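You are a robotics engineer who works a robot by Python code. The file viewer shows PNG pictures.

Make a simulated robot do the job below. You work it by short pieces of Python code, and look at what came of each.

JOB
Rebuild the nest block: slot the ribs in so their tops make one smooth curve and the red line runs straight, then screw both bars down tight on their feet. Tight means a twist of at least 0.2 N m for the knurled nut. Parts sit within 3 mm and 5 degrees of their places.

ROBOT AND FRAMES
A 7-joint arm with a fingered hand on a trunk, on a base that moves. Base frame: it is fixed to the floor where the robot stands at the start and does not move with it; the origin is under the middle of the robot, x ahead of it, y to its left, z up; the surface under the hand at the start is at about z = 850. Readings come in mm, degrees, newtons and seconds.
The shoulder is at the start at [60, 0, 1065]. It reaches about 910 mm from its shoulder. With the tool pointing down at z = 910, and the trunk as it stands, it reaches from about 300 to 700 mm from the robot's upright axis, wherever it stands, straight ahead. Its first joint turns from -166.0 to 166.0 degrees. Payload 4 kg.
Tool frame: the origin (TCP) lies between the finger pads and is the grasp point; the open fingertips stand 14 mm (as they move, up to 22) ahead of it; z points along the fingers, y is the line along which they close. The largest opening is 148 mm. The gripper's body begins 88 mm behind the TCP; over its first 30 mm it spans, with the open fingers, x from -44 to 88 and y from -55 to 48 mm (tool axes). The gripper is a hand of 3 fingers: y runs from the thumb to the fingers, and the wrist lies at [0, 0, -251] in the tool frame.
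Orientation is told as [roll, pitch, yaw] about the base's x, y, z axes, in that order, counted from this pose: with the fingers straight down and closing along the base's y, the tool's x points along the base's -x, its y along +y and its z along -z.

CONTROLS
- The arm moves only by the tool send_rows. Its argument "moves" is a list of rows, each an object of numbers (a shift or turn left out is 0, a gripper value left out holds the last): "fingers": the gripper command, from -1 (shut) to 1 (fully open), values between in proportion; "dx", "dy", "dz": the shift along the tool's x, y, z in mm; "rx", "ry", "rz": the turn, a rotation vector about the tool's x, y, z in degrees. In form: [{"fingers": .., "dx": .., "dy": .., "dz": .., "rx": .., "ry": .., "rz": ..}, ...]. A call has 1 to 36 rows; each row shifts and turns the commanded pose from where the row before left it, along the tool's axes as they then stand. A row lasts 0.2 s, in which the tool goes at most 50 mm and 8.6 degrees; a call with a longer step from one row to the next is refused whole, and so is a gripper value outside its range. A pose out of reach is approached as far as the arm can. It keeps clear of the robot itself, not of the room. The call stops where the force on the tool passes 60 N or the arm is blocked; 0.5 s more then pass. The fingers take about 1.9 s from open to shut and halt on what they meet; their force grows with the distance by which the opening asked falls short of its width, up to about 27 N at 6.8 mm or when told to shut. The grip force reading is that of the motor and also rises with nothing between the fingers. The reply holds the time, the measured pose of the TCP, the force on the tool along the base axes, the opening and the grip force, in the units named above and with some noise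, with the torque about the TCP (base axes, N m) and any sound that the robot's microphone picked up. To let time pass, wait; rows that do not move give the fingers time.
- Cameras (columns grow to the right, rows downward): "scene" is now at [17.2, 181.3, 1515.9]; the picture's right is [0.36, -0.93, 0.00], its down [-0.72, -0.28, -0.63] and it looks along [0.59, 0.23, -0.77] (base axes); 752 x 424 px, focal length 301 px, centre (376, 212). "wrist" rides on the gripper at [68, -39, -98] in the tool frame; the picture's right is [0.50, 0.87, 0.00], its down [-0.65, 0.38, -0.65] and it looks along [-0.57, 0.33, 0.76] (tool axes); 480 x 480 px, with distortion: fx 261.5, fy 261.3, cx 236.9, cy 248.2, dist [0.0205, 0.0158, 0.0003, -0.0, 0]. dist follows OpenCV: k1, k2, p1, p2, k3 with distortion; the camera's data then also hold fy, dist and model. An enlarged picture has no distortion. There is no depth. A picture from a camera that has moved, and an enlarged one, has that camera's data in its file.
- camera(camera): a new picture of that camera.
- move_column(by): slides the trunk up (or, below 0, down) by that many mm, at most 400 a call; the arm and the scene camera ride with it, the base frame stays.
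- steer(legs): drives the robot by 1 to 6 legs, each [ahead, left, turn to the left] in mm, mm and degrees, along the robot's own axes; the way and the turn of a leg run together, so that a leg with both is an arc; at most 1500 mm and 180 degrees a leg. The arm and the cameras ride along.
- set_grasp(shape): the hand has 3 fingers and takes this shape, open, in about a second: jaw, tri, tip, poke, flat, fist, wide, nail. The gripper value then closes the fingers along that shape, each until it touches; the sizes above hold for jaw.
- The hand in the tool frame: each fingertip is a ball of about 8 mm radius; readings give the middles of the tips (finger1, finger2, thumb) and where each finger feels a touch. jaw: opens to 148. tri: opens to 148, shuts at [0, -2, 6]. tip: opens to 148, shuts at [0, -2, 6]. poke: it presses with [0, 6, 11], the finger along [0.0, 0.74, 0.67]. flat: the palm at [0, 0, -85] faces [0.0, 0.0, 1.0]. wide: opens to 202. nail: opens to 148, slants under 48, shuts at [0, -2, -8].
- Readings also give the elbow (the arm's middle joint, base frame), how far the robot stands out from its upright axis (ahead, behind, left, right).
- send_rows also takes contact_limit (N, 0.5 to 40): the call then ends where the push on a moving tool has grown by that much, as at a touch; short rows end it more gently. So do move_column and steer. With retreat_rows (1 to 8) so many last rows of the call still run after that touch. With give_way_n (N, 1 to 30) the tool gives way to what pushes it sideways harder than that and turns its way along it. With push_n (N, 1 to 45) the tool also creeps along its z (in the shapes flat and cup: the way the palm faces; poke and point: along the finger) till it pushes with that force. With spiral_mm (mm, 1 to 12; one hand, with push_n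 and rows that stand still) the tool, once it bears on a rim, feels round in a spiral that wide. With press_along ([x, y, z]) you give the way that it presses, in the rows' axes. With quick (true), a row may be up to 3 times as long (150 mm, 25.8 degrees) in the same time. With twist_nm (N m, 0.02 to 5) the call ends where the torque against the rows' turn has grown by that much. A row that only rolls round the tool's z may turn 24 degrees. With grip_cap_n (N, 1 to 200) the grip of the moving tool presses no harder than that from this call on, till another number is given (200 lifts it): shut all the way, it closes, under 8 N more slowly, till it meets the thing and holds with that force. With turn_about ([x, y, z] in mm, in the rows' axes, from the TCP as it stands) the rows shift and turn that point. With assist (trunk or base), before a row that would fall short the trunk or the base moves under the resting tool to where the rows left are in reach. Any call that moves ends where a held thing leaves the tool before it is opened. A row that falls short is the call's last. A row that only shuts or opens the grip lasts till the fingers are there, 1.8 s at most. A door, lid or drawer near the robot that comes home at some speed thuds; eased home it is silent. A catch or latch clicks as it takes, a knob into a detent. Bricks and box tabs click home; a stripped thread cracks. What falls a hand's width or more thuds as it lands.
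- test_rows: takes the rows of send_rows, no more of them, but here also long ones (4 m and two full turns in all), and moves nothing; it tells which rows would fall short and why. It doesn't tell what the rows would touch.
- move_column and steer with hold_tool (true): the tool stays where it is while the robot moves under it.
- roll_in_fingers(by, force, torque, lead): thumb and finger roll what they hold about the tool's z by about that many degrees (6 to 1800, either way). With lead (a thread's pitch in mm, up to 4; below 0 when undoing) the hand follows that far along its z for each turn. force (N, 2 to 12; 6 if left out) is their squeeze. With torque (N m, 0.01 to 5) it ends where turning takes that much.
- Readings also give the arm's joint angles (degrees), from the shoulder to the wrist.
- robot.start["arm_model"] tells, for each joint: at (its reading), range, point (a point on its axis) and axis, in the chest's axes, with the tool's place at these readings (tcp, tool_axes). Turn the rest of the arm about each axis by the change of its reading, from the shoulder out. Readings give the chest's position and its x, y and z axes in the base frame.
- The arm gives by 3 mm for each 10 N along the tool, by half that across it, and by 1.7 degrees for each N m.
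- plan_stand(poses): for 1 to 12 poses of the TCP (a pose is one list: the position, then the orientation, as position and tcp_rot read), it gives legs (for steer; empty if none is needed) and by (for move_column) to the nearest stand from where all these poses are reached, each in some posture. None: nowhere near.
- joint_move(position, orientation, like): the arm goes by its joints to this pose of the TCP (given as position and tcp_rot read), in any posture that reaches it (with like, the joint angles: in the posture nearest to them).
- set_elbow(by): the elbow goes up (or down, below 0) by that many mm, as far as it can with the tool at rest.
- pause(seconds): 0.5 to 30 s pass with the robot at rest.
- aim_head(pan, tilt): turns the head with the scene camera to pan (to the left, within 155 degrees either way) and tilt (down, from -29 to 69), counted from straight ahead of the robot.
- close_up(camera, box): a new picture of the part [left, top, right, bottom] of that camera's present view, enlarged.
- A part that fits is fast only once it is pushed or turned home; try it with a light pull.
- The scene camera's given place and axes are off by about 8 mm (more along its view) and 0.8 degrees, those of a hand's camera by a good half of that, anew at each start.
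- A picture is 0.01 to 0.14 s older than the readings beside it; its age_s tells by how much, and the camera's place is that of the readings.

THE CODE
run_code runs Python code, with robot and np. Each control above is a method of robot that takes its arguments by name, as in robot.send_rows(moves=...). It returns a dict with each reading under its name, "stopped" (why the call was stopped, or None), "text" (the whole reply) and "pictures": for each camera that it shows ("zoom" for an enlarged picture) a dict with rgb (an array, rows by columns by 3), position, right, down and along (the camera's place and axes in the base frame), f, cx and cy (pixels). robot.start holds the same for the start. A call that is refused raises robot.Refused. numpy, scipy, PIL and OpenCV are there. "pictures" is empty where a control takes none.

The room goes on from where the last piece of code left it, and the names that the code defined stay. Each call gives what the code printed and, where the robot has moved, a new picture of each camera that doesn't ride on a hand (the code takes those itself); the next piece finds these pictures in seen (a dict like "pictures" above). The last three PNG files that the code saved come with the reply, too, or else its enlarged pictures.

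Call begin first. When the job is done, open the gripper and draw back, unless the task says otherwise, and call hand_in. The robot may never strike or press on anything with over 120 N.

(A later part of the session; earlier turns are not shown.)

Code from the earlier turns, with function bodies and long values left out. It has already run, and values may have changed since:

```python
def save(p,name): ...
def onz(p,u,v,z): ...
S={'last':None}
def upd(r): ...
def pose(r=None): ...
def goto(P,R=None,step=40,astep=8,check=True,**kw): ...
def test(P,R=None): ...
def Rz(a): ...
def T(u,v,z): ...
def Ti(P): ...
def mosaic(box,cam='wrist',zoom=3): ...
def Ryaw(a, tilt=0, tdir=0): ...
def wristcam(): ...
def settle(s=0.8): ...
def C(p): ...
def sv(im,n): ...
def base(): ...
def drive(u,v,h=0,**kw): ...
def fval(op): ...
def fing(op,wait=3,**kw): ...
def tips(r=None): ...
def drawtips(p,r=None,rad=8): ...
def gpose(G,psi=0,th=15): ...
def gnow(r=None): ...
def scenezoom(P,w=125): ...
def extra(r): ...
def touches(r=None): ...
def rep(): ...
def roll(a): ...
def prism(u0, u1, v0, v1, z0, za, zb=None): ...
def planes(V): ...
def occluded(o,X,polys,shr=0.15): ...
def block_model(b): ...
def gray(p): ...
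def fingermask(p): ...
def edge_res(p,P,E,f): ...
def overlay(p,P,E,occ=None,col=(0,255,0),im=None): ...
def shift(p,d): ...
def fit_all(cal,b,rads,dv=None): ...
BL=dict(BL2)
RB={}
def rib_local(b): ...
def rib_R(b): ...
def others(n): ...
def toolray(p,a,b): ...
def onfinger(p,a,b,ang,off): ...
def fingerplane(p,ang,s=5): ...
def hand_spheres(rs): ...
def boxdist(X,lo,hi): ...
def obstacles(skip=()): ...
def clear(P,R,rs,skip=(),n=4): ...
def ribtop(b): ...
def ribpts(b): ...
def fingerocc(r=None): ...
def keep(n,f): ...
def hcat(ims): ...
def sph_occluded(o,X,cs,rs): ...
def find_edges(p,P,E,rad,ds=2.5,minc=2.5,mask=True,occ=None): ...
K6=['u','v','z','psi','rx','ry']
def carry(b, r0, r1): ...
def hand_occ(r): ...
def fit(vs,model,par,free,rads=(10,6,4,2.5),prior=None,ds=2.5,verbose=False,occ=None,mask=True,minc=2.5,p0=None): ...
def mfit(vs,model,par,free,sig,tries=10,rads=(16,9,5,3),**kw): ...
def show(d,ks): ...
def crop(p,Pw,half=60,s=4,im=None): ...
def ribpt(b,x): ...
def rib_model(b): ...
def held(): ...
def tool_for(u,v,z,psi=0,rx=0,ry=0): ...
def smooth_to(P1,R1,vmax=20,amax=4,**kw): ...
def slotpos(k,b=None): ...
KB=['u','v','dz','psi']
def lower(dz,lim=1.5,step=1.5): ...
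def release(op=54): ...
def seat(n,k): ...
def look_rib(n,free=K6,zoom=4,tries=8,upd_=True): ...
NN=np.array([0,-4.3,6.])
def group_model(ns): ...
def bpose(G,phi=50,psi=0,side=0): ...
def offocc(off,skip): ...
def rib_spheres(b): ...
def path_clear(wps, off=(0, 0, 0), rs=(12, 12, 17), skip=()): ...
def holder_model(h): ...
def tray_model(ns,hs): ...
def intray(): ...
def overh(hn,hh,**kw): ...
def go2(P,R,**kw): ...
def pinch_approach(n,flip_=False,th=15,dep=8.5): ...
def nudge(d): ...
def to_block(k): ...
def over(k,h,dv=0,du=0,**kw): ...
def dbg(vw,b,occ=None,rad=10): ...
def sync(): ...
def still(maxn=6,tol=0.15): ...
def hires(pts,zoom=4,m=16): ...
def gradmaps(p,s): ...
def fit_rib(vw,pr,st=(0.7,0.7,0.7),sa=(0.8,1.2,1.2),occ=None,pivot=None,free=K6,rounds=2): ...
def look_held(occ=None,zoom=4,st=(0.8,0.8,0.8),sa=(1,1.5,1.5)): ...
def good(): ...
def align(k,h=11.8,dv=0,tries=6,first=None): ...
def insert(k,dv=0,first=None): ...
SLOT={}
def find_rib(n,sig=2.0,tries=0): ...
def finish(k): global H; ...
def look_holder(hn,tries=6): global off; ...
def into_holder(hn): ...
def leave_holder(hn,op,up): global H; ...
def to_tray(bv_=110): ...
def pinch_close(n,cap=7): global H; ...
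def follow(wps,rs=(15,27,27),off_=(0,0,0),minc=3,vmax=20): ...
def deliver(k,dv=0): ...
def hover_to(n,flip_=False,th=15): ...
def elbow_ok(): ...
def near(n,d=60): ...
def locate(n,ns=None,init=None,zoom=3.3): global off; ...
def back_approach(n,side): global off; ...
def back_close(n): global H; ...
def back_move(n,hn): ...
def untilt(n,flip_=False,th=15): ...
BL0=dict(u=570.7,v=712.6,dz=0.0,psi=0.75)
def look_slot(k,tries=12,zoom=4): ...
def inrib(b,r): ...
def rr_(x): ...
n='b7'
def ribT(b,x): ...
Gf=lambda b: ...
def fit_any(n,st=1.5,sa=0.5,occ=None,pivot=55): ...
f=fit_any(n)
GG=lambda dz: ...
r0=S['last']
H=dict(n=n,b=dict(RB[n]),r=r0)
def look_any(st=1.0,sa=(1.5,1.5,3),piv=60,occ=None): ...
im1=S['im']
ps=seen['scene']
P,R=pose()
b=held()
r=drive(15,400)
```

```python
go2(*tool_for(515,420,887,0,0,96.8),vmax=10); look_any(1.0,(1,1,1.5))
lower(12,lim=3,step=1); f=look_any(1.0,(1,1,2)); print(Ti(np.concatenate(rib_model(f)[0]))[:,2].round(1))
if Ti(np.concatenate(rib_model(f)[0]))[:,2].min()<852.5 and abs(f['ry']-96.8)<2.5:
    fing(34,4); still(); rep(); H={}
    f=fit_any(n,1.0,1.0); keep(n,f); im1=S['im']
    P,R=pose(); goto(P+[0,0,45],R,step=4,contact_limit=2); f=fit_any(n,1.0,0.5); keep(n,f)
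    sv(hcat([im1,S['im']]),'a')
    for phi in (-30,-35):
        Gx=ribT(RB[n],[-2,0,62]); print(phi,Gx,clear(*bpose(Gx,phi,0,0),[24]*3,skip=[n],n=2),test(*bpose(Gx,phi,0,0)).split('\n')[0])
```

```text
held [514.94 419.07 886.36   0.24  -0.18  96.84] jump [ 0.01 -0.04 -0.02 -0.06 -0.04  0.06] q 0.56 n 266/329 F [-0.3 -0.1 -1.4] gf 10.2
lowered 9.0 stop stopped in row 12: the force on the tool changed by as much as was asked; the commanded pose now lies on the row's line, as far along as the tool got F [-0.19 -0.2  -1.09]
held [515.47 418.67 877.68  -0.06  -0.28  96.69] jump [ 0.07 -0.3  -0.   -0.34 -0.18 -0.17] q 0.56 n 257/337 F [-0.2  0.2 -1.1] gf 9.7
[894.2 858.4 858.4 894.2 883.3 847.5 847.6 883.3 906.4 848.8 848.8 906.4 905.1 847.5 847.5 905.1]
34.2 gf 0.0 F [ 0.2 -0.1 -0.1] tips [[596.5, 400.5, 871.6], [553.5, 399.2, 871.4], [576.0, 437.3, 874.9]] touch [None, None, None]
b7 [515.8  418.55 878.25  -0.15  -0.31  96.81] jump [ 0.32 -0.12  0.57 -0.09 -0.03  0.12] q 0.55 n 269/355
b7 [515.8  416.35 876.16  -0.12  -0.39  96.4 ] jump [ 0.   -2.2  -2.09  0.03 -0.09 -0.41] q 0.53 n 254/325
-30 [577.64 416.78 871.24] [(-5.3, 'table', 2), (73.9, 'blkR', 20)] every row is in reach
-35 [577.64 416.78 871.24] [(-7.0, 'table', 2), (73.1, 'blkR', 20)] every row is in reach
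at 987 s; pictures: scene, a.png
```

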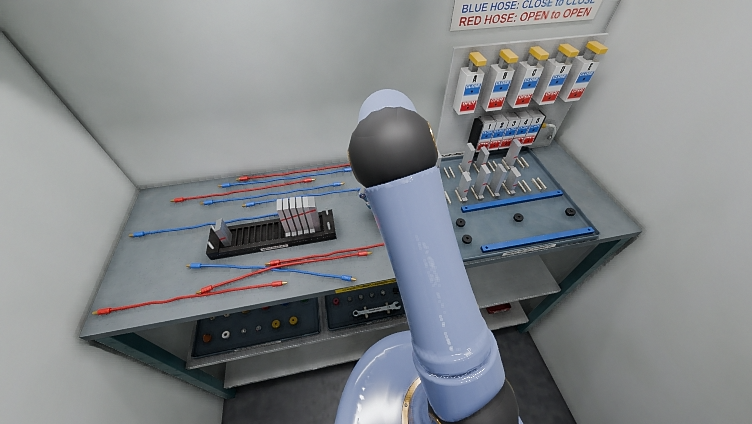

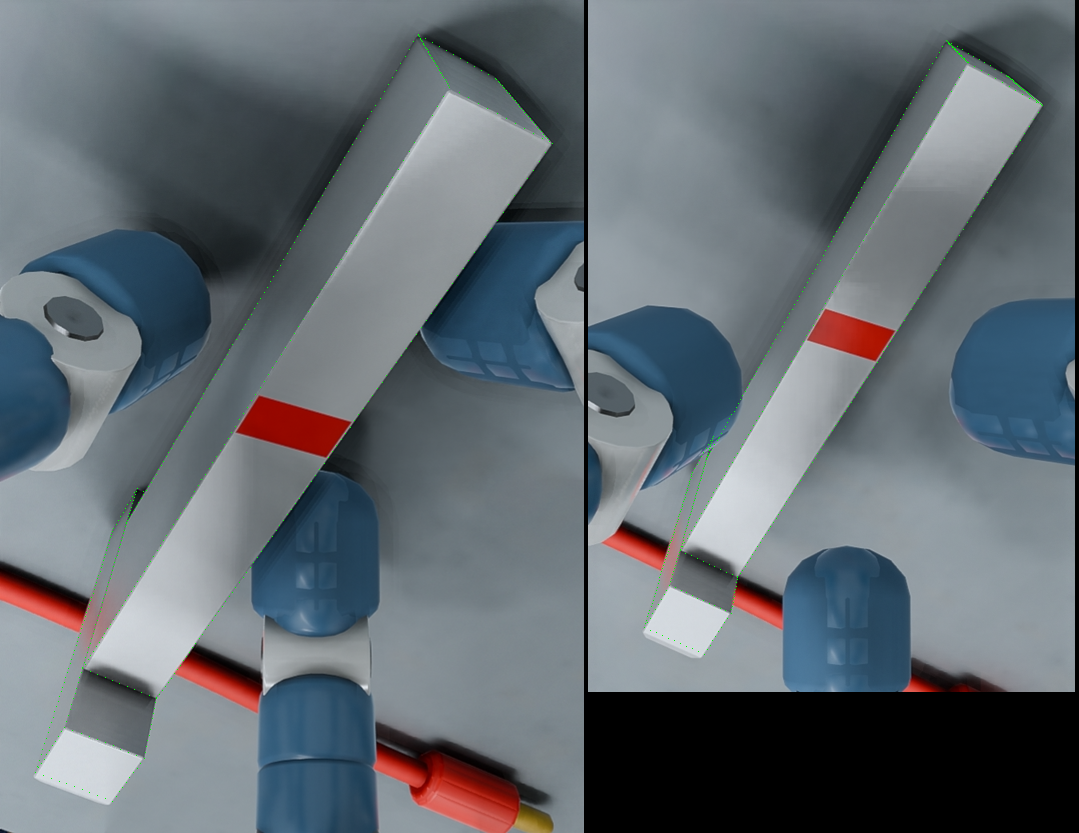

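```python
Gf=lambda b: ribT(b,[-5.5,0,62])
fing(30,2,grip_cap_n=200)
GG=lambda dz: bpose(Gf(RB[n])+[0,-0.3,dz],-32,-0.3,0)
go2(*GG(45),amax=5); keep(n,fit_any(n,1.5,0.3)); print(S['last']['joint angles'])
smooth_to(*GG(36))
for dz in (15,0):
    r=goto(*GG(dz),step=2.5,contact_limit=1.5)
    if r['stopped']: rep(); raise RuntimeError('touch')
    keep(n,fit_any(n,1.0,0.3))
for i in range(2):
    P,R=pose(); d=Ti(P+R@NN)-Gf(RB[n]); print('err',d)
    if abs(d[1]+0.3)<0.8 and np.abs(d).max()<2: break
    smooth_to(*GG(0)); keep(n,fit_any(n,1.0,0.3))
im1=S['im']; r0=S['last']
fing(24,3,grip_cap_n=10); fing(8,5,grip_cap_n=10); settle(1); rep()
H=dict(n=n,b=dict(RB[n]),r=r0)
P,R=pose(); goto(P+T(0,0,14),R,step=2); look_any(1.3,(2,2,4)); rep()
sv(hcat([im1,S['im']]),'a')
```

```text
b7 [513.64 418.49 877.52  -0.07  -0.26  96.66] jump [-2.16  2.14  1.36  0.05  0.13  0.26] q 0.52 n 231/284
[-11.9, 64.7, -29.1, 43.8, 22.3, 107.8, 81.4]
b7 [514.31 417.77 878.03  -0.14  -0.29  96.8 ] jump [ 0.67 -0.72  0.51 -0.07 -0.03  0.14] q 0.62 n 284/314
b7 [513.53 417.71 877.98  -0.16  -0.35  96.64] jump [-0.78 -0.06 -0.05 -0.02 -0.06 -0.16] q 0.61 n 281/325
err [ 0.04 -0.22  0.25]
15.3 gf 9.3 F [-0.1 -0.3  0.3] tips [[584.7, 409.4, 874.3], [571.8, 409.6, 882.9], [577.0, 432.6, 876.0]] touch [[582.9, 415.3, 873.0], [571.2, 414.3, 880.5], [575.6, 426.9, 876.5]]
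held [513.66 419.13 891.01  -3.51  -2.12  95.1 ] jump [ 0.49  0.13 -1.42 -3.33 -1.8  -1.49] q 0.58 n 258/280 F [ 0.3  0.5 -1.6] gf 9.7
15.0 gf 9.7 F [ 0.3  0.5 -1.6] tips [[583.2, 408.8, 889.1], [570.7, 408.8, 896.0], [575.5, 432.1, 890.8]] touch [[583.0, 415.5, 887.6], [570.2, 415.0, 895.2], [575.0, 427.1, 890.8]]
at 1005 s; pictures: scene, a.png
```

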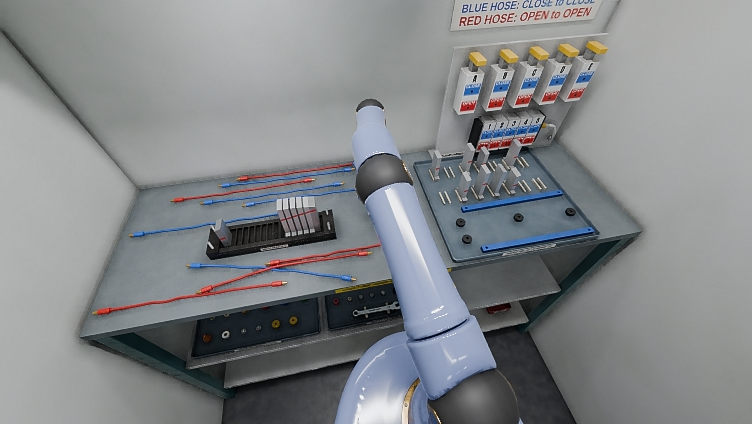

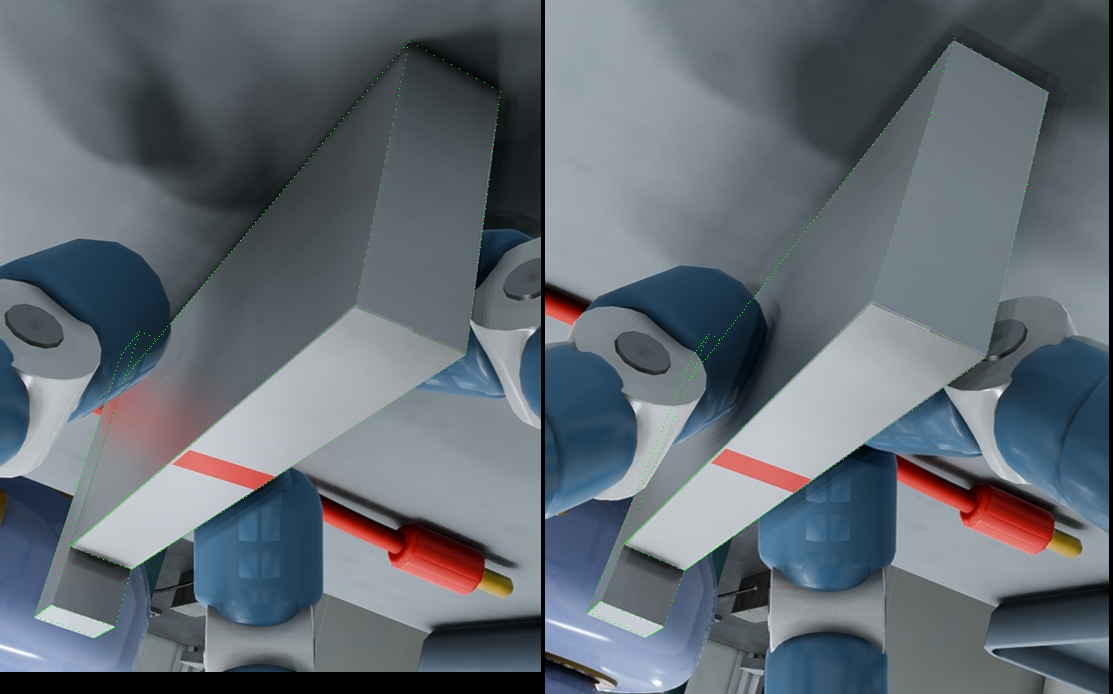

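```python
def tool_at_grip(Gw,psi,rx,ry,loc=(-5.5,0,62)):
    o=np.array(Gw,float)-rib_R(dict(psi=psi,rx=rx,ry=ry))@np.array(loc); return tool_for(*o,psi,rx,ry)
go2(*tool_at_grip([570,420,945],0,0,90),vmax=15,amax=3)
go2(*tool_at_grip([570,420,965],0,0,45),vmax=15,amax=4); look_any(1.0,(1.5,1.5,3))
go2(*tool_at_grip([570,420,965],0,0,0),vmax=15,amax=4); look_any(1.0,(1.5,1.5,3)); rep(); print(S['last']['joint angles'],Ti(S['last']['elbow']))
k=6; s_=slotpos(k)
wps=[(s_[0],420,990,0.75)]
P,R=tool_for(s_[0],s_[1],s_[2],0.75); print('final clear',clear(P,R,[23]*3,skip=[n]),clear(P,R,[10,10,17],skip=[n]))
sv(S['im'],'a')
```

```text
held [529.58 417.83 916.15  -0.3   -0.06  44.52] jump [ 0.37  0.01 -0.56 -0.06 -0.01 -0.55] q 0.46 n 229/245 F [ 0.  -0.3 -1.7] gf 10.7
held [572.77 420.38 903.54  -1.     0.94   1.4 ] jump [-1.88  0.2  -0.48 -0.9   0.87  1.36] q 0.48 n 201/252 F [ 0.1  0.3 -1.4] gf 9.5
15.2 gf 9.5 F [ 0.1  0.3 -1.4] tips [[570.1, 406.1, 971.3], [564.4, 406.0, 960.7], [568.5, 428.9, 966.1]] touch [[569.3, 410.7, 970.6], [566.5, 410.0, 962.0], [568.1, 424.2, 965.9]]
[52.0, 28.4, 56.8, 145.6, 10.1, -46.0, 63.1] [ 211.26  277.75 1354.8 ]
final clear [(15.1, 'f1', 0), (28.3, 'b5', 0), (39.2, 'table', 10), (41.6, 'endL', 20)] [(17.4, 'f1', 0), (31.6, 'b5', 0), (45.1, 'endL', 20), (48.1, 'f7', 0)]
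at 1018 s; pictures: scene, a.png
```

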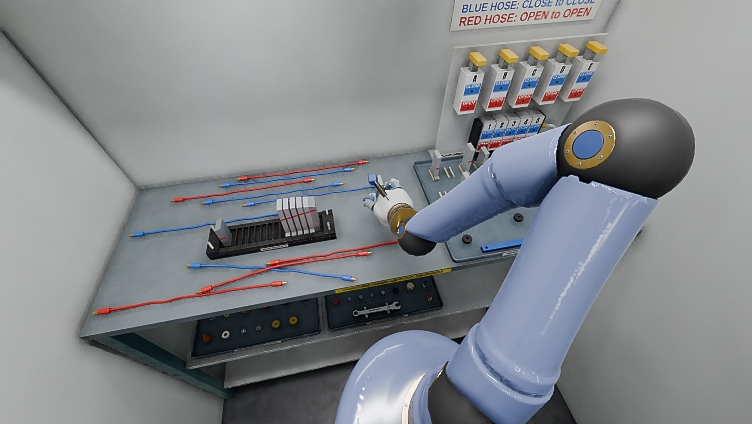

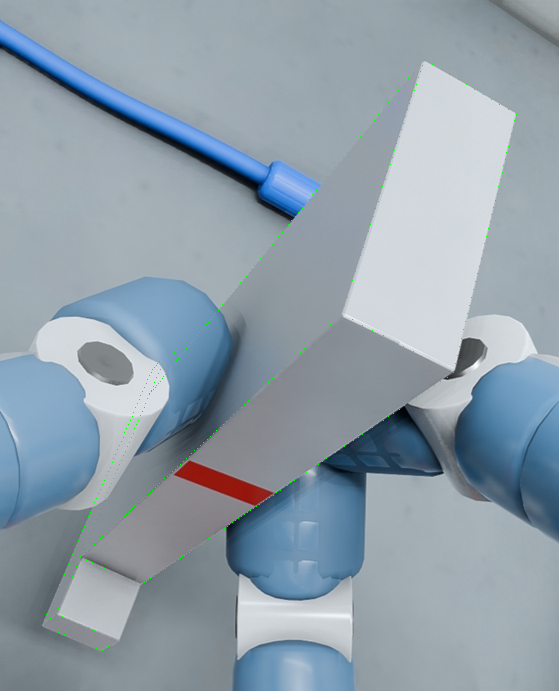

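```python
robot.aim_head(pan=150,tilt=55); pb=robot.camera(camera='scene')['pictures']['scene']; save(pb,'a.png')
robot.aim_head(pan=-10,tilt=50)
```

```text
at 1023 s; pictures: scene, a.png
```

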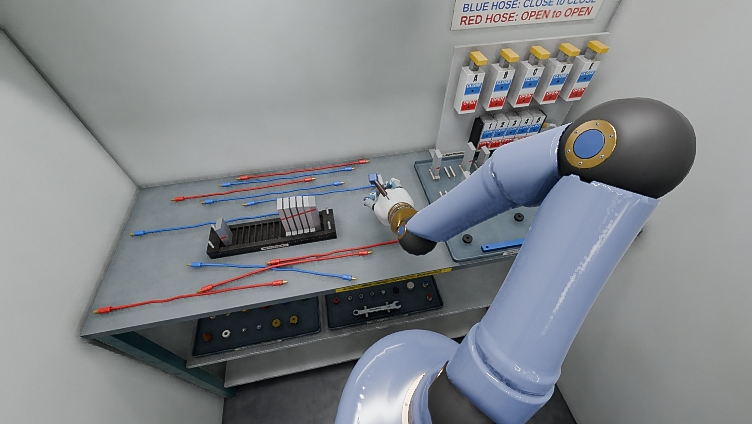

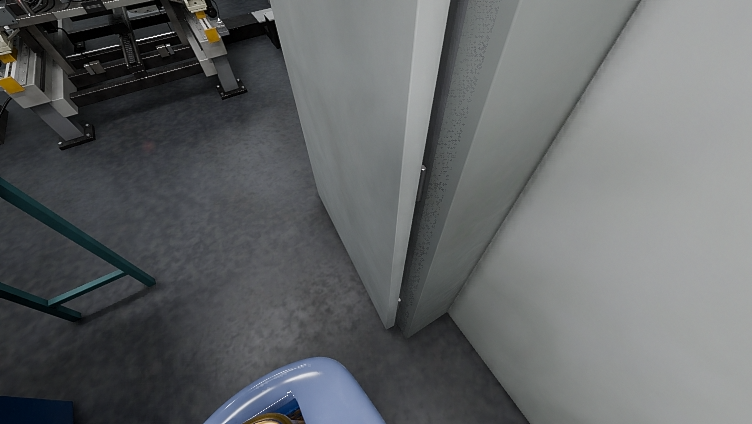

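```python
for q in [(388,329),(408,338),(448,313),(530,423),(318,195),(153,285),(80,318),(72,402)]: print(q,Ti(onz(pb,*q,0)).round())
```

```text
(388, 329) [-400.  829.   -0.]
(408, 338) [-317.  889.    0.]
(448, 313) [-313. 1126.    0.]
(530, 423) [ 213. 1137.    0.]
(318, 195) [-1326.   876.     0.]
(153, 285) [-1214.  -118.     0.]
(80, 318) [-1213.  -452.     0.]
(72, 402) [-828. -488.    0.]
at 1023 s; pictures: none, as the robot has not moved
```

```python
go2(*tool_for(590,440,995,0.75),vmax=15); 
r=drive(10,520); still(); print(base(),r['stopped'],held()['v'])
s_=slotpos(6)
follow([(s_[0],s_[1],995,0.75),(s_[0],s_[1],s_[2]+30,0.75)],rs=(10,10,17),vmax=15)
print(S['last']['joint angles'],Ti(S['last']['elbow']))
look_any(1.0,(1.5,1.5,3))
def look_slot_tilted(k,init):
    still(); pr=held(); mm=mosaic([100,60,380,400],zoom=3.3); mm['state']=S['last']; gray(mm); vw=C(mm); oc=others(H['n'])
    f=fit_rib(vw,pr,(0.8,0.8,0.8),(1,1,1.5),occ=oc+block_model(BL)[0][:6],pivot=62)
    g=mfit([vw],block_model,{**BL,**init},KB,[1.5,1.5,1,.1],occ=oc+rib_model(f)[0],prior={'dz':0.5,'psi':8},ds=3,tries=20,rads=(12,7,4,2.5))
    BL.update({k_:g[k_] for k_ in KB}); H.update(b=f,r=S['last']); held()
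    s_=slotpos(k); e=np.array([f['u'],f['v'],f['z']])-s_; ps=f['psi']-BL['psi']
    print('blk',np.array([g[k_] for k_ in KB]),'n %d/%d'%(g['n'],g['N']),'| rib-slot',e,'ang',np.array([ps,f['rx'],f['ry']]),'q %.2f n %d/%d'%(f['q'],f['n'],f['N']),'F',Ti(S['last']['mean force']).round(1))
    im=overlay(vw,*block_model(BL),occ=oc+rib_model(f)[0],col=(255,0,255)); S['im']=overlay(vw,*rib_model(f),im=im,occ=oc+block_model(BL)[0][:6]); S['vw']=vw; S['q']=(f['q']+0.05,f['n']/max(1,f['N']),g['n']); return e,np.array([ps,f['rx'],f['ry']])
look_slot_tilted(6,dict(u=573,v=712.6,dz=1,psi=0.75)); sv(S['im'],'a')
```

```text
(array([ 10.64, 519.42]), -0.5) None 561.622217954128
path [(19.9, 'f7', -1), (28.1, 'f1', 11)]
[10.5, 38.0, 52.9, 133.5, 41.8, -64.2, 51.8] [ 293.02  506.97 1321.1 ]
held [573.2  734.67 895.56   0.78  -0.38  -0.02] jump [ 0.29  0.44 -0.28  0.36 -0.17  0.15] q 0.63 n 261/286 F [-0.   0.1 -1.1] gf 10.5
blk [573.89 710.5    1.4    0.66] n 222/270 | rib-slot [-0.46  0.17 27.25] ang [ 0.12 -0.39  0.  ] q 0.63 n 262/285 F [ 0.  -0.1 -1.4]
at 1038 s; pictures: scene, a.png
```

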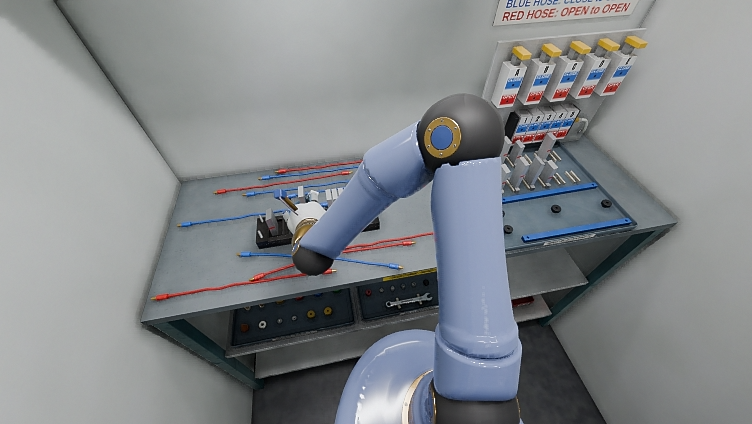

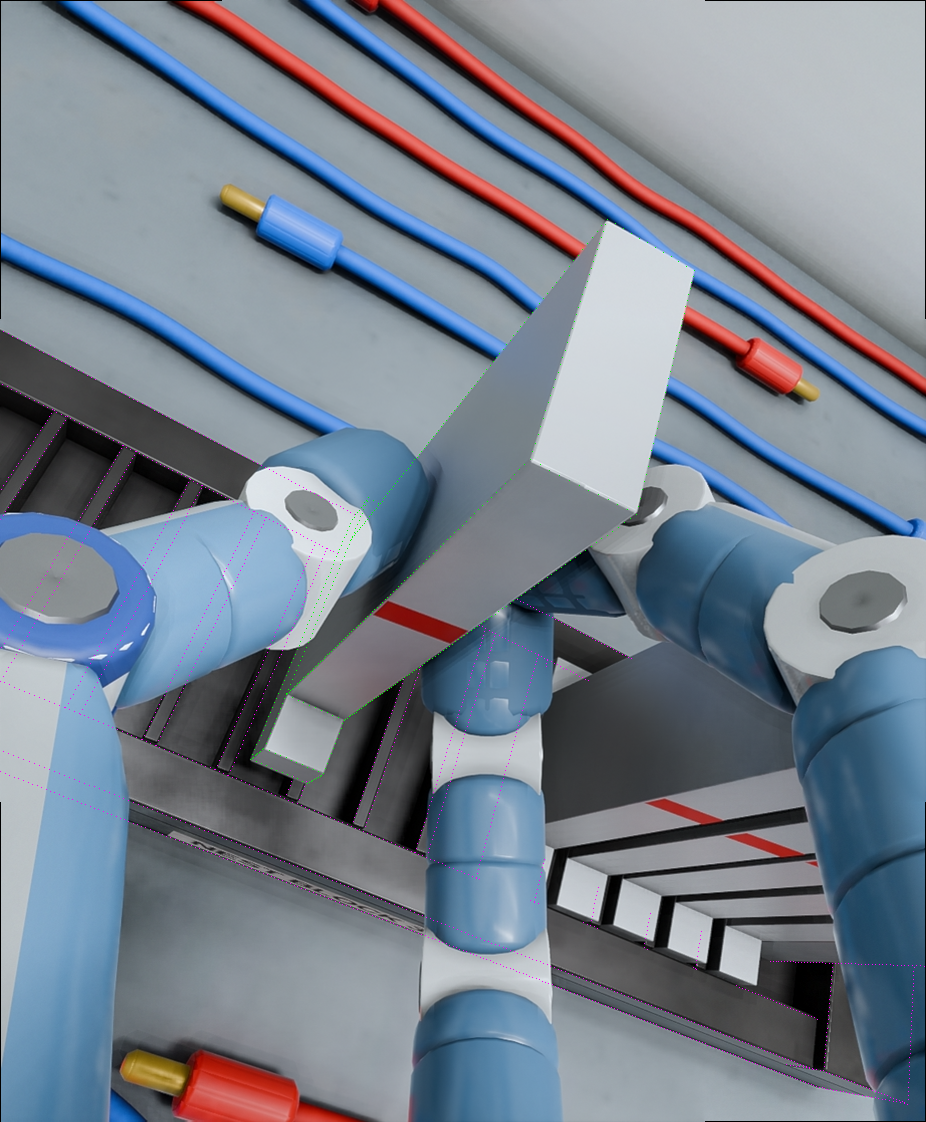

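```python
look_slot_std=look_slot
INIT=dict(u=573.8,v=710.6,dz=1.2,psi=0.7)
look_slot=lambda k: look_slot_tilted(k,INIT)
try:
    over(6,12); e,a=insert(6)
finally:
    look_slot=look_slot_std
im1=S['im']
fing(32,4); still(); rep(); t=S['last'].get('touch'); assert not (t and any(t))
H={}; P,R=pose(); r=goto(P+T(-45,0,25),R,step=4,contact_limit=2); assert not r['stopped']
P,R=pose(); go2(P+T(0,0,80),R)
BL.update(BL0); seat(n,6); SLOT[n]=6
go2(T(540,700,1070),Ryaw(-179.9),vmax=25,amax=6)
save(scenezoom(T(570,700,920),w=125),'b.png'); sv(im1,'a')
```

```text
blk [574.84 712.48   1.57   0.59] n 202/265 | rib-slot [-0.39  0.12 12.47] ang [0.21 0.26 0.34] q 0.68 n 264/291 F [ 0.3 -0.3 -1.5]
lowered 3.3 stop stopped in row 5: the force on the tool changed by as much as was asked; the commanded pose now lies on the row's line, as far along as the tool got F [ 0.13 -0.07 -1.01]
blk [573.33 710.66   1.62   0.63] n 203/242 | rib-slot [-2.81 -0.53  9.19] ang [0.02 0.4  2.43] q 0.66 n 273/292 F [ 0.2 -0.  -1. ]
not in; up again
blk [571.74 712.28   1.27   0.67] n 220/271 | rib-slot [-2.24 -0.01 12.87] ang [-0.04  0.06  1.77] q 0.67 n 268/296 F [-0.1 -0.  -1.6]
blk [574.43 712.31   1.82   0.63] n 199/259 | rib-slot [ 0.67  0.09 12.22] ang [-0.05  0.2  -0.23] q 0.69 n 257/293 F [-0.2 -0.1 -1.3]
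lowered 8.7 stop None F [ 0.12 -0.06 -0.97]
blk [573.48 712.27   1.16   0.72] n 205/259 | rib-slot [0.52 0.   4.32] ang [-0.34 -0.28 -0.15] q 0.68 n 255/279 F [ 0.2  0.2 -0.9]
lowered 4.5 stop stopped in row 6: the force on the tool changed by as much as was asked; the commanded pose now lies on the row's line, as far along as the tool got F [-0.04  0.09 -0.43]
blk [573.29 712.     0.35   0.74] n 207/252 | rib-slot [ 0.01 -0.29  0.41] ang [-0.62  0.24 -0.14] q 0.69 n 260/283 F [0.3 0.3 0.3]
31.8 gf 0.2 F [-0.   0.2 -0. ] tips [[577.9, 717.3, 948.0], [561.1, 717.5, 910.0], [566.3, 753.1, 930.6]] touch [None, None, None]
at 1065 s; pictures: scene, b.png, a.png
```

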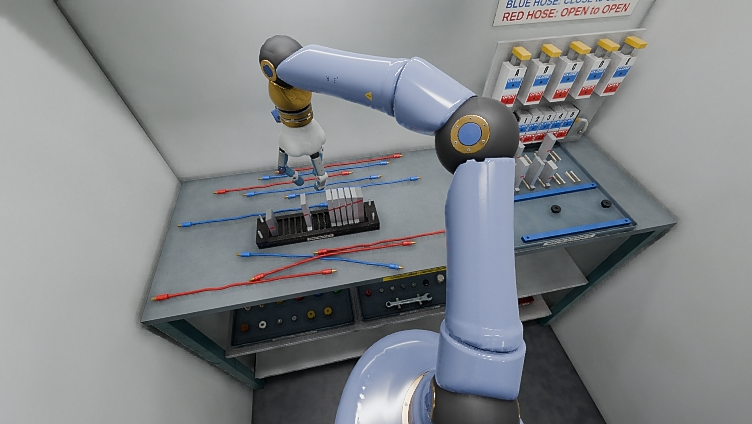

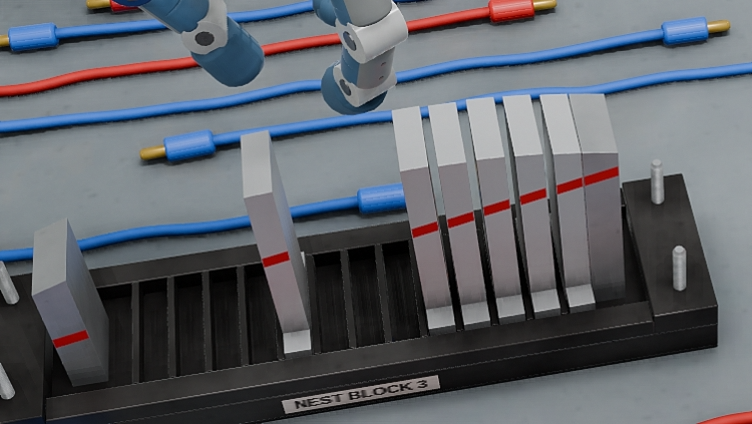

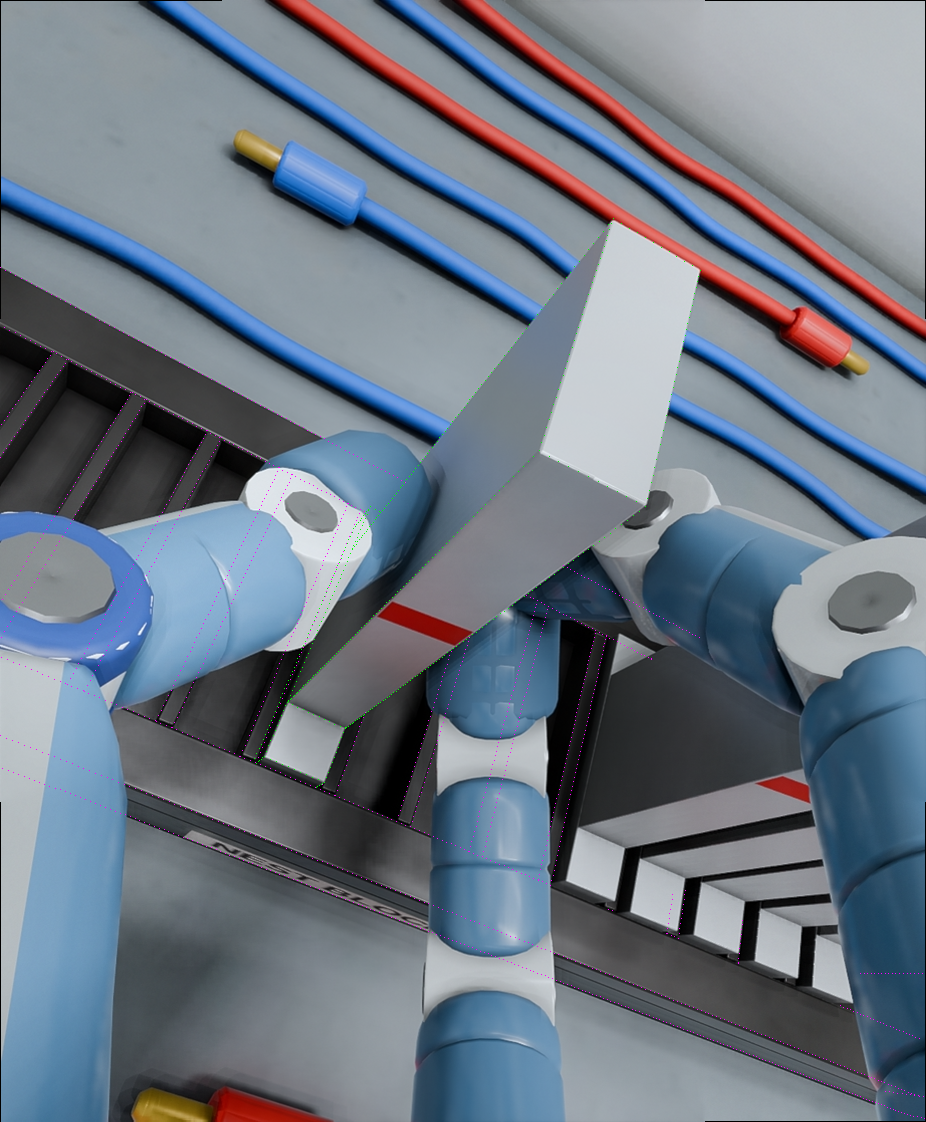

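```python
fing(54,1,grip_cap_n=200)
go2(T(500,600,1070),Ryaw(-90),vmax=30,amax=8)
r=drive(0,680); still(); print(base())
hover_to(n); pinch_approach(n,False,15,dep=11)
r0=S['last']; fing(45,2,grip_cap_n=5); fing(29,5,grip_cap_n=5); settle(1.5); rep()
H=dict(n=n,b=dict(RB[n]),r=r0)
P,R=pose(); goto(P+[0,0,4],R,step=2)
def log(N=12):
    out=[]
    for i in range(N):
        r=upd(robot.send_rows(moves=[{}])); t=np.array(r['fingertips']); out.append([r['t'],r['gripper_force'],r['opening'],np.hypot(*t[0,:2]),np.hypot(*t[1,:2]),t[1,2],np.hypot(*t[2,:2]),t[2,2],sum(x is not None for x in r.get('touch',[]))])
    return np.array(out)
for cap in (5,7,10):
    upd(robot.send_rows(moves=[{'fingers':fval(27)}],grip_cap_n=cap)); o=log(16); print('cap',cap); print(o[:,1].round(1)); print(o[:,3].round(0)); print(o[-1],o[:,0].ptp() if hasattr(o,'ptp') and False else o[-1,0]-o[0,0])
    look_held(occ=others(n)+block_model(BL)[0],st=(1.2,1.2,1)); print(inrib(H['b'],H['r']))
```

```text
(array([ -2.11, 682.58]), -0.5)
clear [(39.3, 'f1', 11), (40.3, 'endL', 2)]
b7 at [569.93 736.57 866.23   0.15   0.02   0.1 ] jump [-0.45 -0.02 -0.7  -0.6 ] q 0.62 n 251/281
b7 at [570.73 735.28 867.31   0.2   -0.09  -0.05] jump [ 0.8  -1.3   1.08  0.05] q 0.62 n 258/300
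b7 at [570.6  737.17 866.51   0.14   0.05  -0.08] jump [-0.13  1.9  -0.8  -0.06] q 0.59 n 241/262
pinch point error [ 0.14 -0.51 -0.2 ]
34.4 gf 5.2 F [ 0.1 -0.1  0. ] tips [[570.9, 765.7, 970.6], [595.4, 736.8, 961.0], [547.5, 737.0, 961.2]] touch [None, [588.8, 736.5, 961.0], [553.5, 737.0, 960.6]]
cap 5
[4.7 4.9 5.1 4.9 4.8 5.2 4.9 5.3 5.1 5.  4.9 4.8 4.5 5.  5.4 4.9]
[18. 18. 18. 18. 18. 18. 18. 18. 18. 18. 18. 18. 18. 18. 18. 18.]
[1095.4     4.9    34.4    17.56   28.13    6.     26.      5.9     2.  ] 4.5
held [571.22 735.67 871.47   0.75  -1.15   0.01] jump [ 0.25  0.19  0.45  0.49 -0.97  0.04] q 0.61 n 243/287
([None, array([ 19.4,  -1.3, -12.1]), array([-16.4,  -0.8, -10.8])], [array([ 0.8, 27.7, -1.2]), array([ 24.9,  -1.2, -11.3]), array([-23. ,  -0.5, -11.1])])
cap 7
[6.6 7.8 7.2 7.  7.2 7.1 7.1 6.7 6.6 7.1 6.9 7.3 7.  7.  7.  7.5]
[15. 15. 15. 15. 15. 15. 15. 15. 15. 15. 15. 15. 15. 15. 15. 15.]
[1101.3     7.5    33.9    14.6    27.89    5.7    26.      5.9     2.  ] 4.5
held [570.57 735.45 871.34   0.3   -1.24   0.42] jump [-0.71 -0.23 -0.16 -0.45 -0.09  0.43] q 0.62 n 209/299
([None, array([ 19. ,  -2.1, -11.2]), array([-16.8,  -1.3, -11.6])], [array([ 0.3, 24.4,  0.1]), array([ 24.4,  -1.4, -10.8]), array([-22.9,  -0.6, -11.1])])
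cap 10
[10.1 10.4  9.8  9.3 10.  10.3  9.9  9.3  9.8 10.6 10.1  9.6 10.1 10.1 10.3  9.8]
[10. 10. 10. 10. 10. 10. 10. 10. 10. 10. 10. 10. 10. 10. 10. 10.]
[1107.7     9.8    33.4    10.22   27.6     5.5    26.      5.9     2.  ] 4.900000000000091
held [571.2  735.58 871.69   1.01  -1.42   0.05] jump [ 0.69  0.14  0.38  0.72 -0.18 -0.39] q 0.63 n 256/301
([None, array([ 19.1,  -2.4, -11.3]), array([-16.1,  -0.4, -12.2])], [array([ 0.2, 19.1,  0.7]), array([ 24.2,  -1.8, -11. ]), array([-23. ,  -0.7, -11.3])])
at 1108 s; pictures: scene, 2408_zoom.png, 2409_zoom.png, 2410_zoom.png
```

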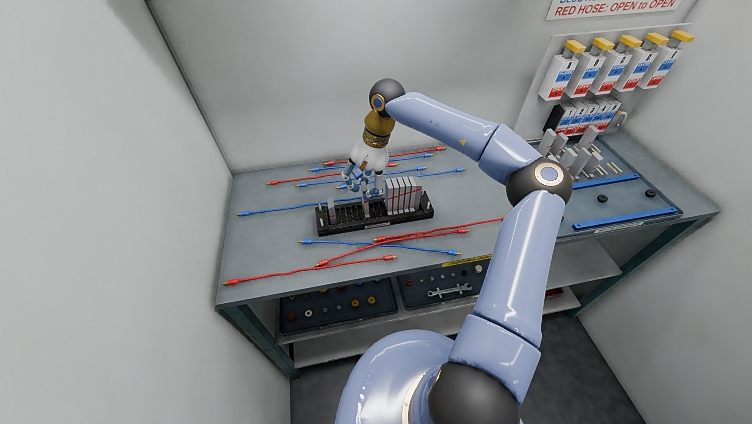

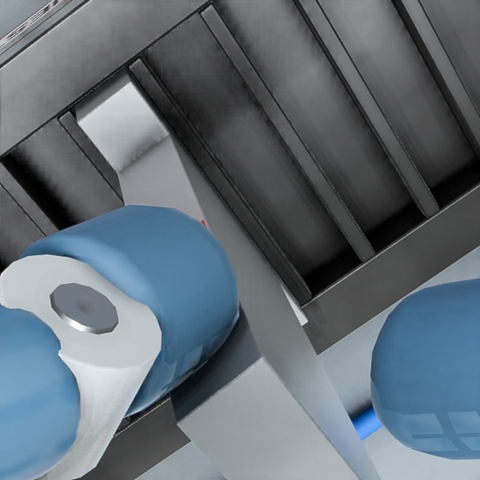

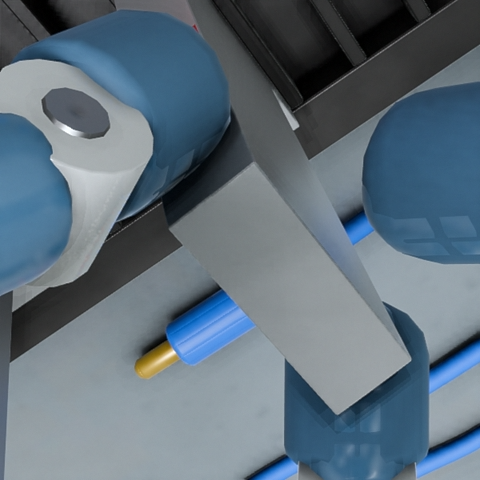

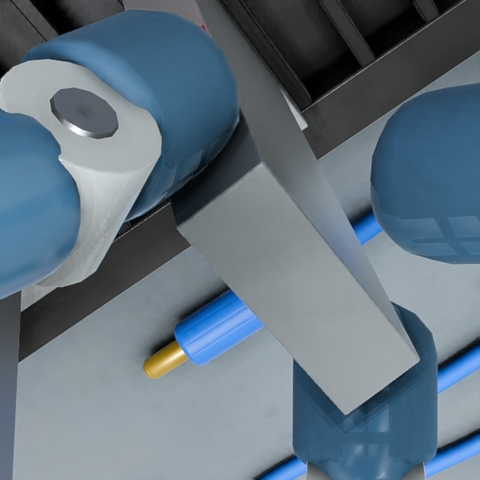

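```python
upd(robot.send_rows(moves=[{'fingers':fval(29)},{},{}],grip_cap_n=6)); o=log(6); print(o[:,1],o[:,3])
P,R=pose(); goto(P+[0,0,9],R,step=1.5); still(); look_held(occ=others(n)+block_model(BL)[0],st=(1.2,1.2,1))
k=9; s_=slotpos(k); b=held()
wps=[(s_[0],s_[1]+2,s_[2]+13.5,BL['psi'])]; print(path_clear(wps+[(s_[0],s_[1],s_[2],BL['psi'])],rs=(15,27,27)))
smooth_to(*tool_for(*wps[0]),vmax=5); o=log(8); print(o[:,1],o[:,3]); look_held()
e,a=insert(k); im1=S['im']; finish(k); sv(hcat([im1,S['im']]),'a')
```

```text
[5.9 5.9 6.  5.5 5.1 6.1] [15.78 15.78 15.78 15.78 15.78 15.78]
held [569.58 736.89 880.47   0.46  -1.14   0.53] jump [-0.87 -0.19 -0.51 -0.45  0.15  0.43] q 0.64 n 252/287
[(2.3, 'f1', 12), (0.7, 'f1', 12)]
[6.1 6.5 5.8 5.5 6.4 6.2 5.9 5.6] [15.78 15.78 15.78 15.78 15.78 15.78 15.78 15.78]
held [572.67 690.49 880.03   0.94  -0.54  -0.75] jump [ 0.59 -0.98 -0.28  0.01 -0.5  -0.56] q 0.65 n 259/285
blk [570.9  713.32  -0.6    0.75] n 271/335 | rib-slot [ 1.42  1.19 13.63] ang [ 0.17 -0.53 -0.74] q 0.65 n 256/286 F [ 0.1 -0.1 -1.2]
blk [570.79 712.63  -1.37   0.79] n 299/360 | rib-slot [-0.26 -0.16 11.56] ang [ 0.14 -0.03  0.14] q 0.67 n 245/287 F [ 0.1  0.  -1.4]
lowered 7.6 stop None F [ 0.07  0.11 -1.31]
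blk [570.58 713.51   0.65   0.73] n 288/344 | rib-slot [-0.25 -0.51  3.97] ang [0.06 0.2  0.07] q 0.67 n 216/300 F [ 0.1 -0.  -1. ]
lowered 4.9 stop stopped in row 6: the force on the tool changed by as much as was asked; the commanded pose now lies on the row's line, as far along as the tool got F [-0.38 -0.07 -0.26]
blk [570.77 713.36  -0.8    0.7 ] n 305/344 | rib-slot [-0.05 -0.47  0.87] ang [ 0.13 -0.7  -0.05] q 0.65 n 234/294 F [-0.5 -0.1  0.3]
b7 at [571.32 687.97 866.68   0.95  -0.08   0.02] jump [ 0.25 -1.39  0.55  0.24] q 0.62 n 250/304
at 1134 s; pictures: scene, a.png
```

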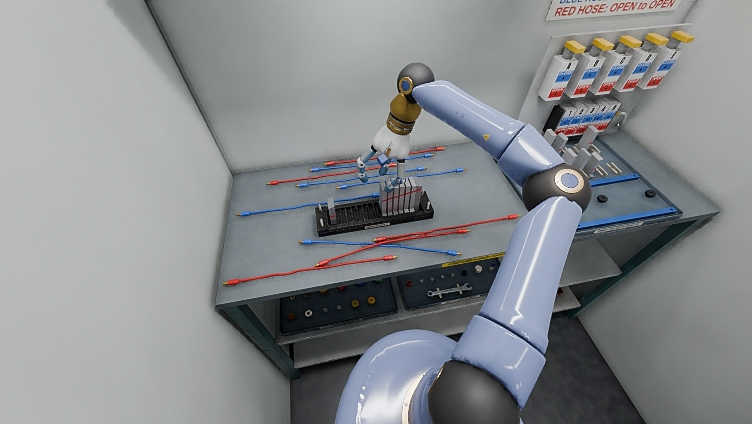

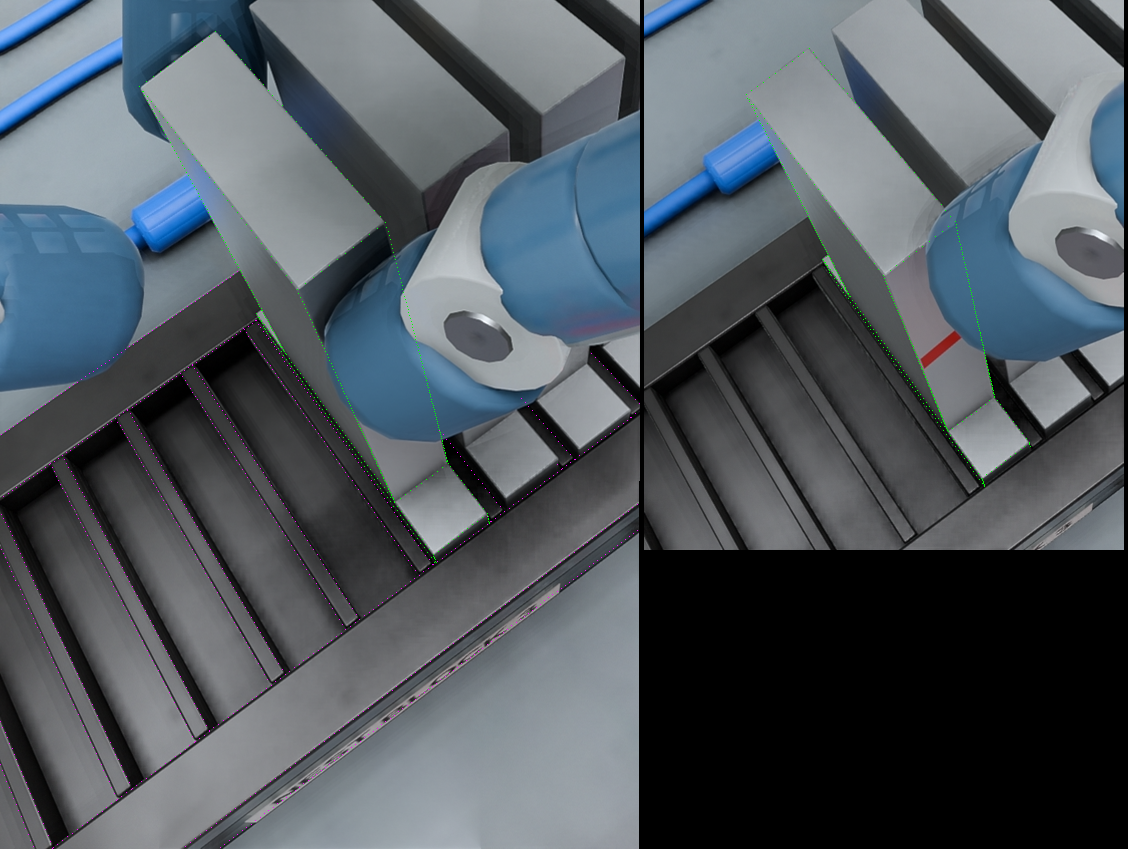

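```python
def pinch_close(n,cap=6):
    global H
    r0=S['last'] if 'raw' in S['last'] else sync()
    fing(45,2,grip_cap_n=cap); r=fing(27,5,grip_cap_n=cap); settle(1.5); rep()
    t=S['last'].get('touch')
    if not t or t[1] is None or t[2] is None: raise RuntimeError('no pinch')
    H=dict(n=n,b=dict(RB[n]),r=r0); z0=RB[n]['z']
    P,R=pose(); goto(P+[0,0,13],R,step=2); still()
    vw,f=look_held(occ=others(n)+block_model(BL)[0],st=(1.2,1.2,1.0)); print('contacts',inrib(H['b'],H['r'])[0])
    if f['z']-z0<9 or S['last']['gripper_force']<3 or f['n']<0.55*f['N']: rep(); sv(S['im'],'a'); raise RuntimeError('check hold')
def deliver(k,dv=0,side=6,hh=22):
    b=held(); b0=base()[0][1]; ps=180 if abs(b['psi'])>90 else 0; s_=slotpos(k); bv_=float(np.clip(s_[1]+side,560,700)); rel=s_[1]+side-bv_
    follow([(b['u'],b['v'],880,ps),(488,b['v'],885,ps)],vmax=9); look_held()
    if abs(b0+rel-b['v'])>60: follow([(488,b0+rel,885,ps)],vmax=12)
    if ps:
        v_=held()['v']; smooth_to(*tool_for(488,v_,885,270),amax=5); smooth_to(*tool_for(488,v_,885,359.9),amax=5); look_held()
    r=drive(0,float(np.clip(base()[0][1]+s_[1]+side-held()['v'],560,705))); still(); print('base',base())
    if r['stopped']: raise RuntimeError('drive')
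    look_held(); s_=slotpos(k)
    follow([(490,s_[1]+side,s_[2]+hh,BL['psi']),(s_[0],s_[1]+side,s_[2]+hh,BL['psi'])],minc=2,vmax=8)
    look_slot(k); good(); over(k,13,0.8,vmax=5)
    e,a=insert(k,dv); S['im2']=S['im']; finish(k); sv(hcat([S['im2'],S['im']]),'a')
P,R=pose(); smooth_to(P+[0,0,40],R); print(Ti(S['last']['elbow']))
r=upd(robot.set_elbow(by=150)); print(Ti(r['elbow']),r['joint angles'],r['stopped']); still()
to_tray(110); n='f6'; hover_to(n,th=17); pinch_approach(n,False,17,dep=11); pinch_close(n)
s_=slotpos(8); P,R=tool_for(s_[0],s_[1],s_[2],0.75)
for side,hh in [(6,22),(10,30),(10,38),(14,30)]:
    w=[]
    for u_ in np.linspace(490,s_[0],9):
        P,R=tool_for(u_,s_[1]+side,s_[2]+hh,0.75); w.append(clear(P,R,(15,27,27),skip=[n],n=1)[0])
    print(side,hh,min(w))
```

```text
[ 299.1   474.75 1192.7 ]
[ 299.1   474.75 1192.7 ] [46.6, 69.8, 100.8, 78.4, 122.1, -94.2, -172.7] None
base (array([-1.05, 99.37]), -0.40000000000000036) [548.0, 294.0, 325.0, 332.0]
clear [(9.4, 'f2', 2), (29.9, 'f4', 21)]
f6 at [611.98 104.87 852.66   0.59  -0.02   0.03] jump [-0.73 -0.77  0.37  0.08] q 0.57 n 230/283
f6 at [612.15 104.47 854.35   0.64  -0.01  -0.01] jump [ 0.17 -0.4   1.69  0.05] q 0.55 n 240/306
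f6 at [611.19 104.54 853.18   0.58  -0.04  -0.1 ] jump [-0.97  0.08 -1.17 -0.06] q 0.55 n 236/309
f6 at [611.11 104.5  853.05   0.58  -0.04   0.01] jump [-0.07 -0.04 -0.13  0.  ] q 0.58 n 247/303
pinch point error [-0.57 -1.84 -2.23]
33.7 gf 6.4 F [-0.3  0.   0. ] tips [[611.8, 131.2, 954.5], [637.0, 105.7, 943.4], [590.1, 105.1, 943.8]] touch [None, [631.0, 105.3, 942.6], [595.4, 105.1, 943.9]]
held [611.84 105.16 867.42   1.25  -1.15   0.18] jump [-0.14  0.25  0.62  0.7  -1.17  0.14] q 0.56 n 217/287
contacts [None, array([ 19.3,  -3.1, -13.7]), array([-15.8,  -1.9, -13.4])]
6 22 (1.8, 'b7', 12)
10 30 (9.9, 'b7', 12)
10 38 (15.6, 'b7', 12)
14 30 (13.0, 'b7', 12)
at 1167 s; pictures: scene, 2540_zoom.png, 2541_zoom.png, 2542_zoom.png
```

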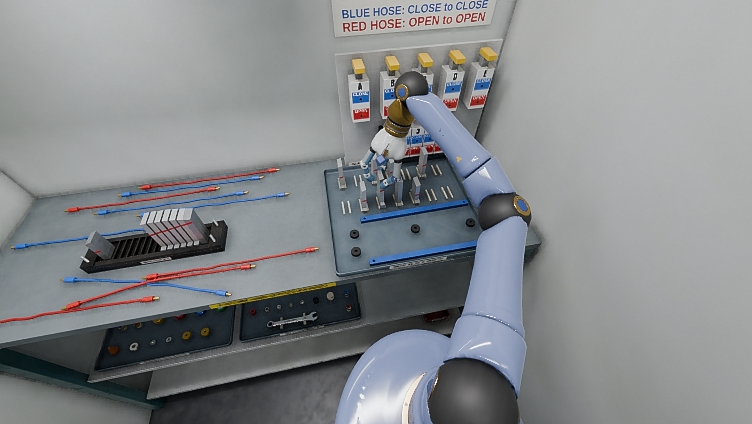

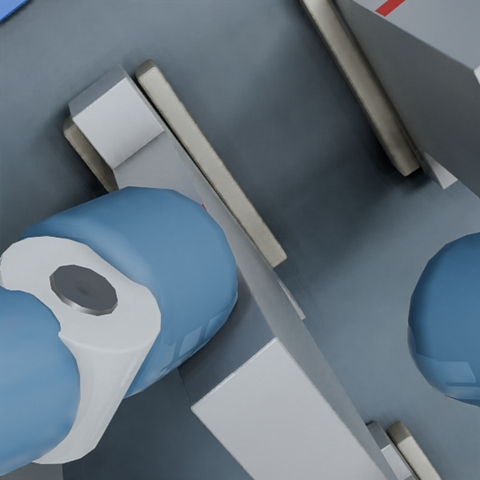

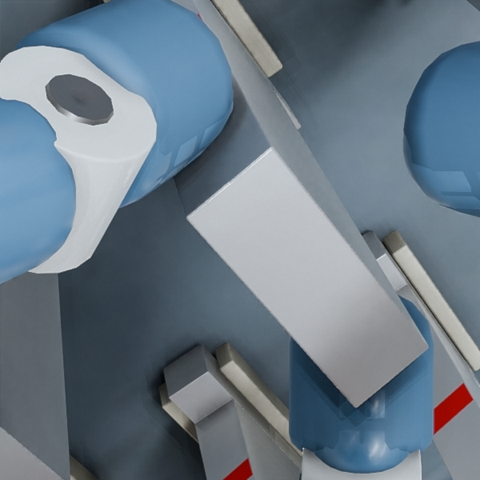

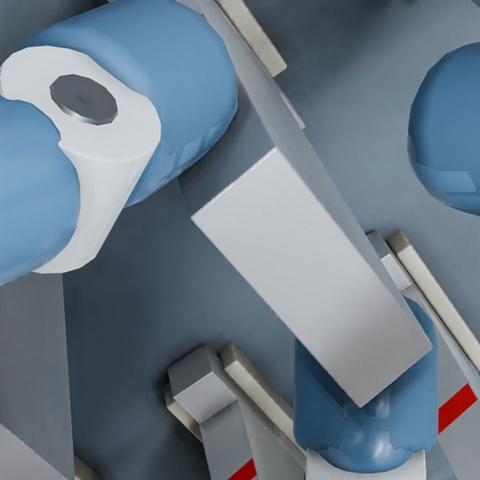

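```python
off=np.zeros(3); into_holder('f3'); leave_holder('f3',54,35)
P,R=pose(); go2(P+T(-110,60,90),R,vmax=25); print(S['last']['joint angles'],Ti(S['last']['elbow']),gnow())
r=drive(0,330); still(); print(base(),r['stopped'],gnow())
```

```text
off [0.15 0.56 0.4 ] n 690/952 | rib-holder [-0.11  0.62 13.77] ang [ 1.21 -1.24  0.18] jump [-0.03 -0.12  0.05 -0.04 -0.09  0.  ] q 0.59 n 218/291 F [ 0.   0.4 -1.6]
off [ 0.24  1.28 -0.16] n 650/935 | rib-holder [-0.43 -1.1  11.92] ang [-0.17 -0.43  0.01] jump [-0.05 -0.52 -0.04 -0.01 -0.31  0.02] q 0.59 n 208/277 F [ 0.2 -0.  -1.6]
off [ 0.87  1.61 -0.31] n 670/939 | rib-holder [-0.09 -0.21 11.18] ang [-0.19 -0.08 -0.11] jump [ 0.   -0.14 -0.01  0.02 -0.09  0.  ] q 0.60 n 206/272 F [ 0.2 -0.1 -1. ]
lowered 8.5 stop None F [ 0.29  0.48 -1.23]
off [0.48 1.44 0.28] n 668/937 | rib-holder [-0.15  0.3   3.64] ang [-0.19 -0.12 -0.11] jump [ 0.02 -0.06 -0.05  0.06 -0.04  0.01] q 0.59 n 208/281 F [-0.6  0.4 -1.1]
lowered 3.6 stop stopped in row 5: the force on the tool changed by as much as was asked; the commanded pose now lies on the row's line, as far along as the tool got F [-0.06 -0.35 -0.91]
off [ 0.92  1.88 -0.1 ] n 661/932 | rib-holder [ 0.44 -0.45 -0.04] ang [-0.16  0.02 -0.06] jump [-0.02  0.14 -0.    0.01  0.09  0.02] q 0.62 n 210/279 F [ 0.  -0.4 -1.5]
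[47.5, 78.8, 117.3, 96.0, 116.3, -99.7, -151.4] [ 303.79 -121.33 1168.4 ] [ 500.87  160.87 1066.66]
(array([ -2.51, 332.26]), -0.40000000000000036) None [ 501.01  392.57 1066.16]
at 1188 s; pictures: scene, 2604_zoom.png, 2605_zoom.png, 2606_zoom.png
```

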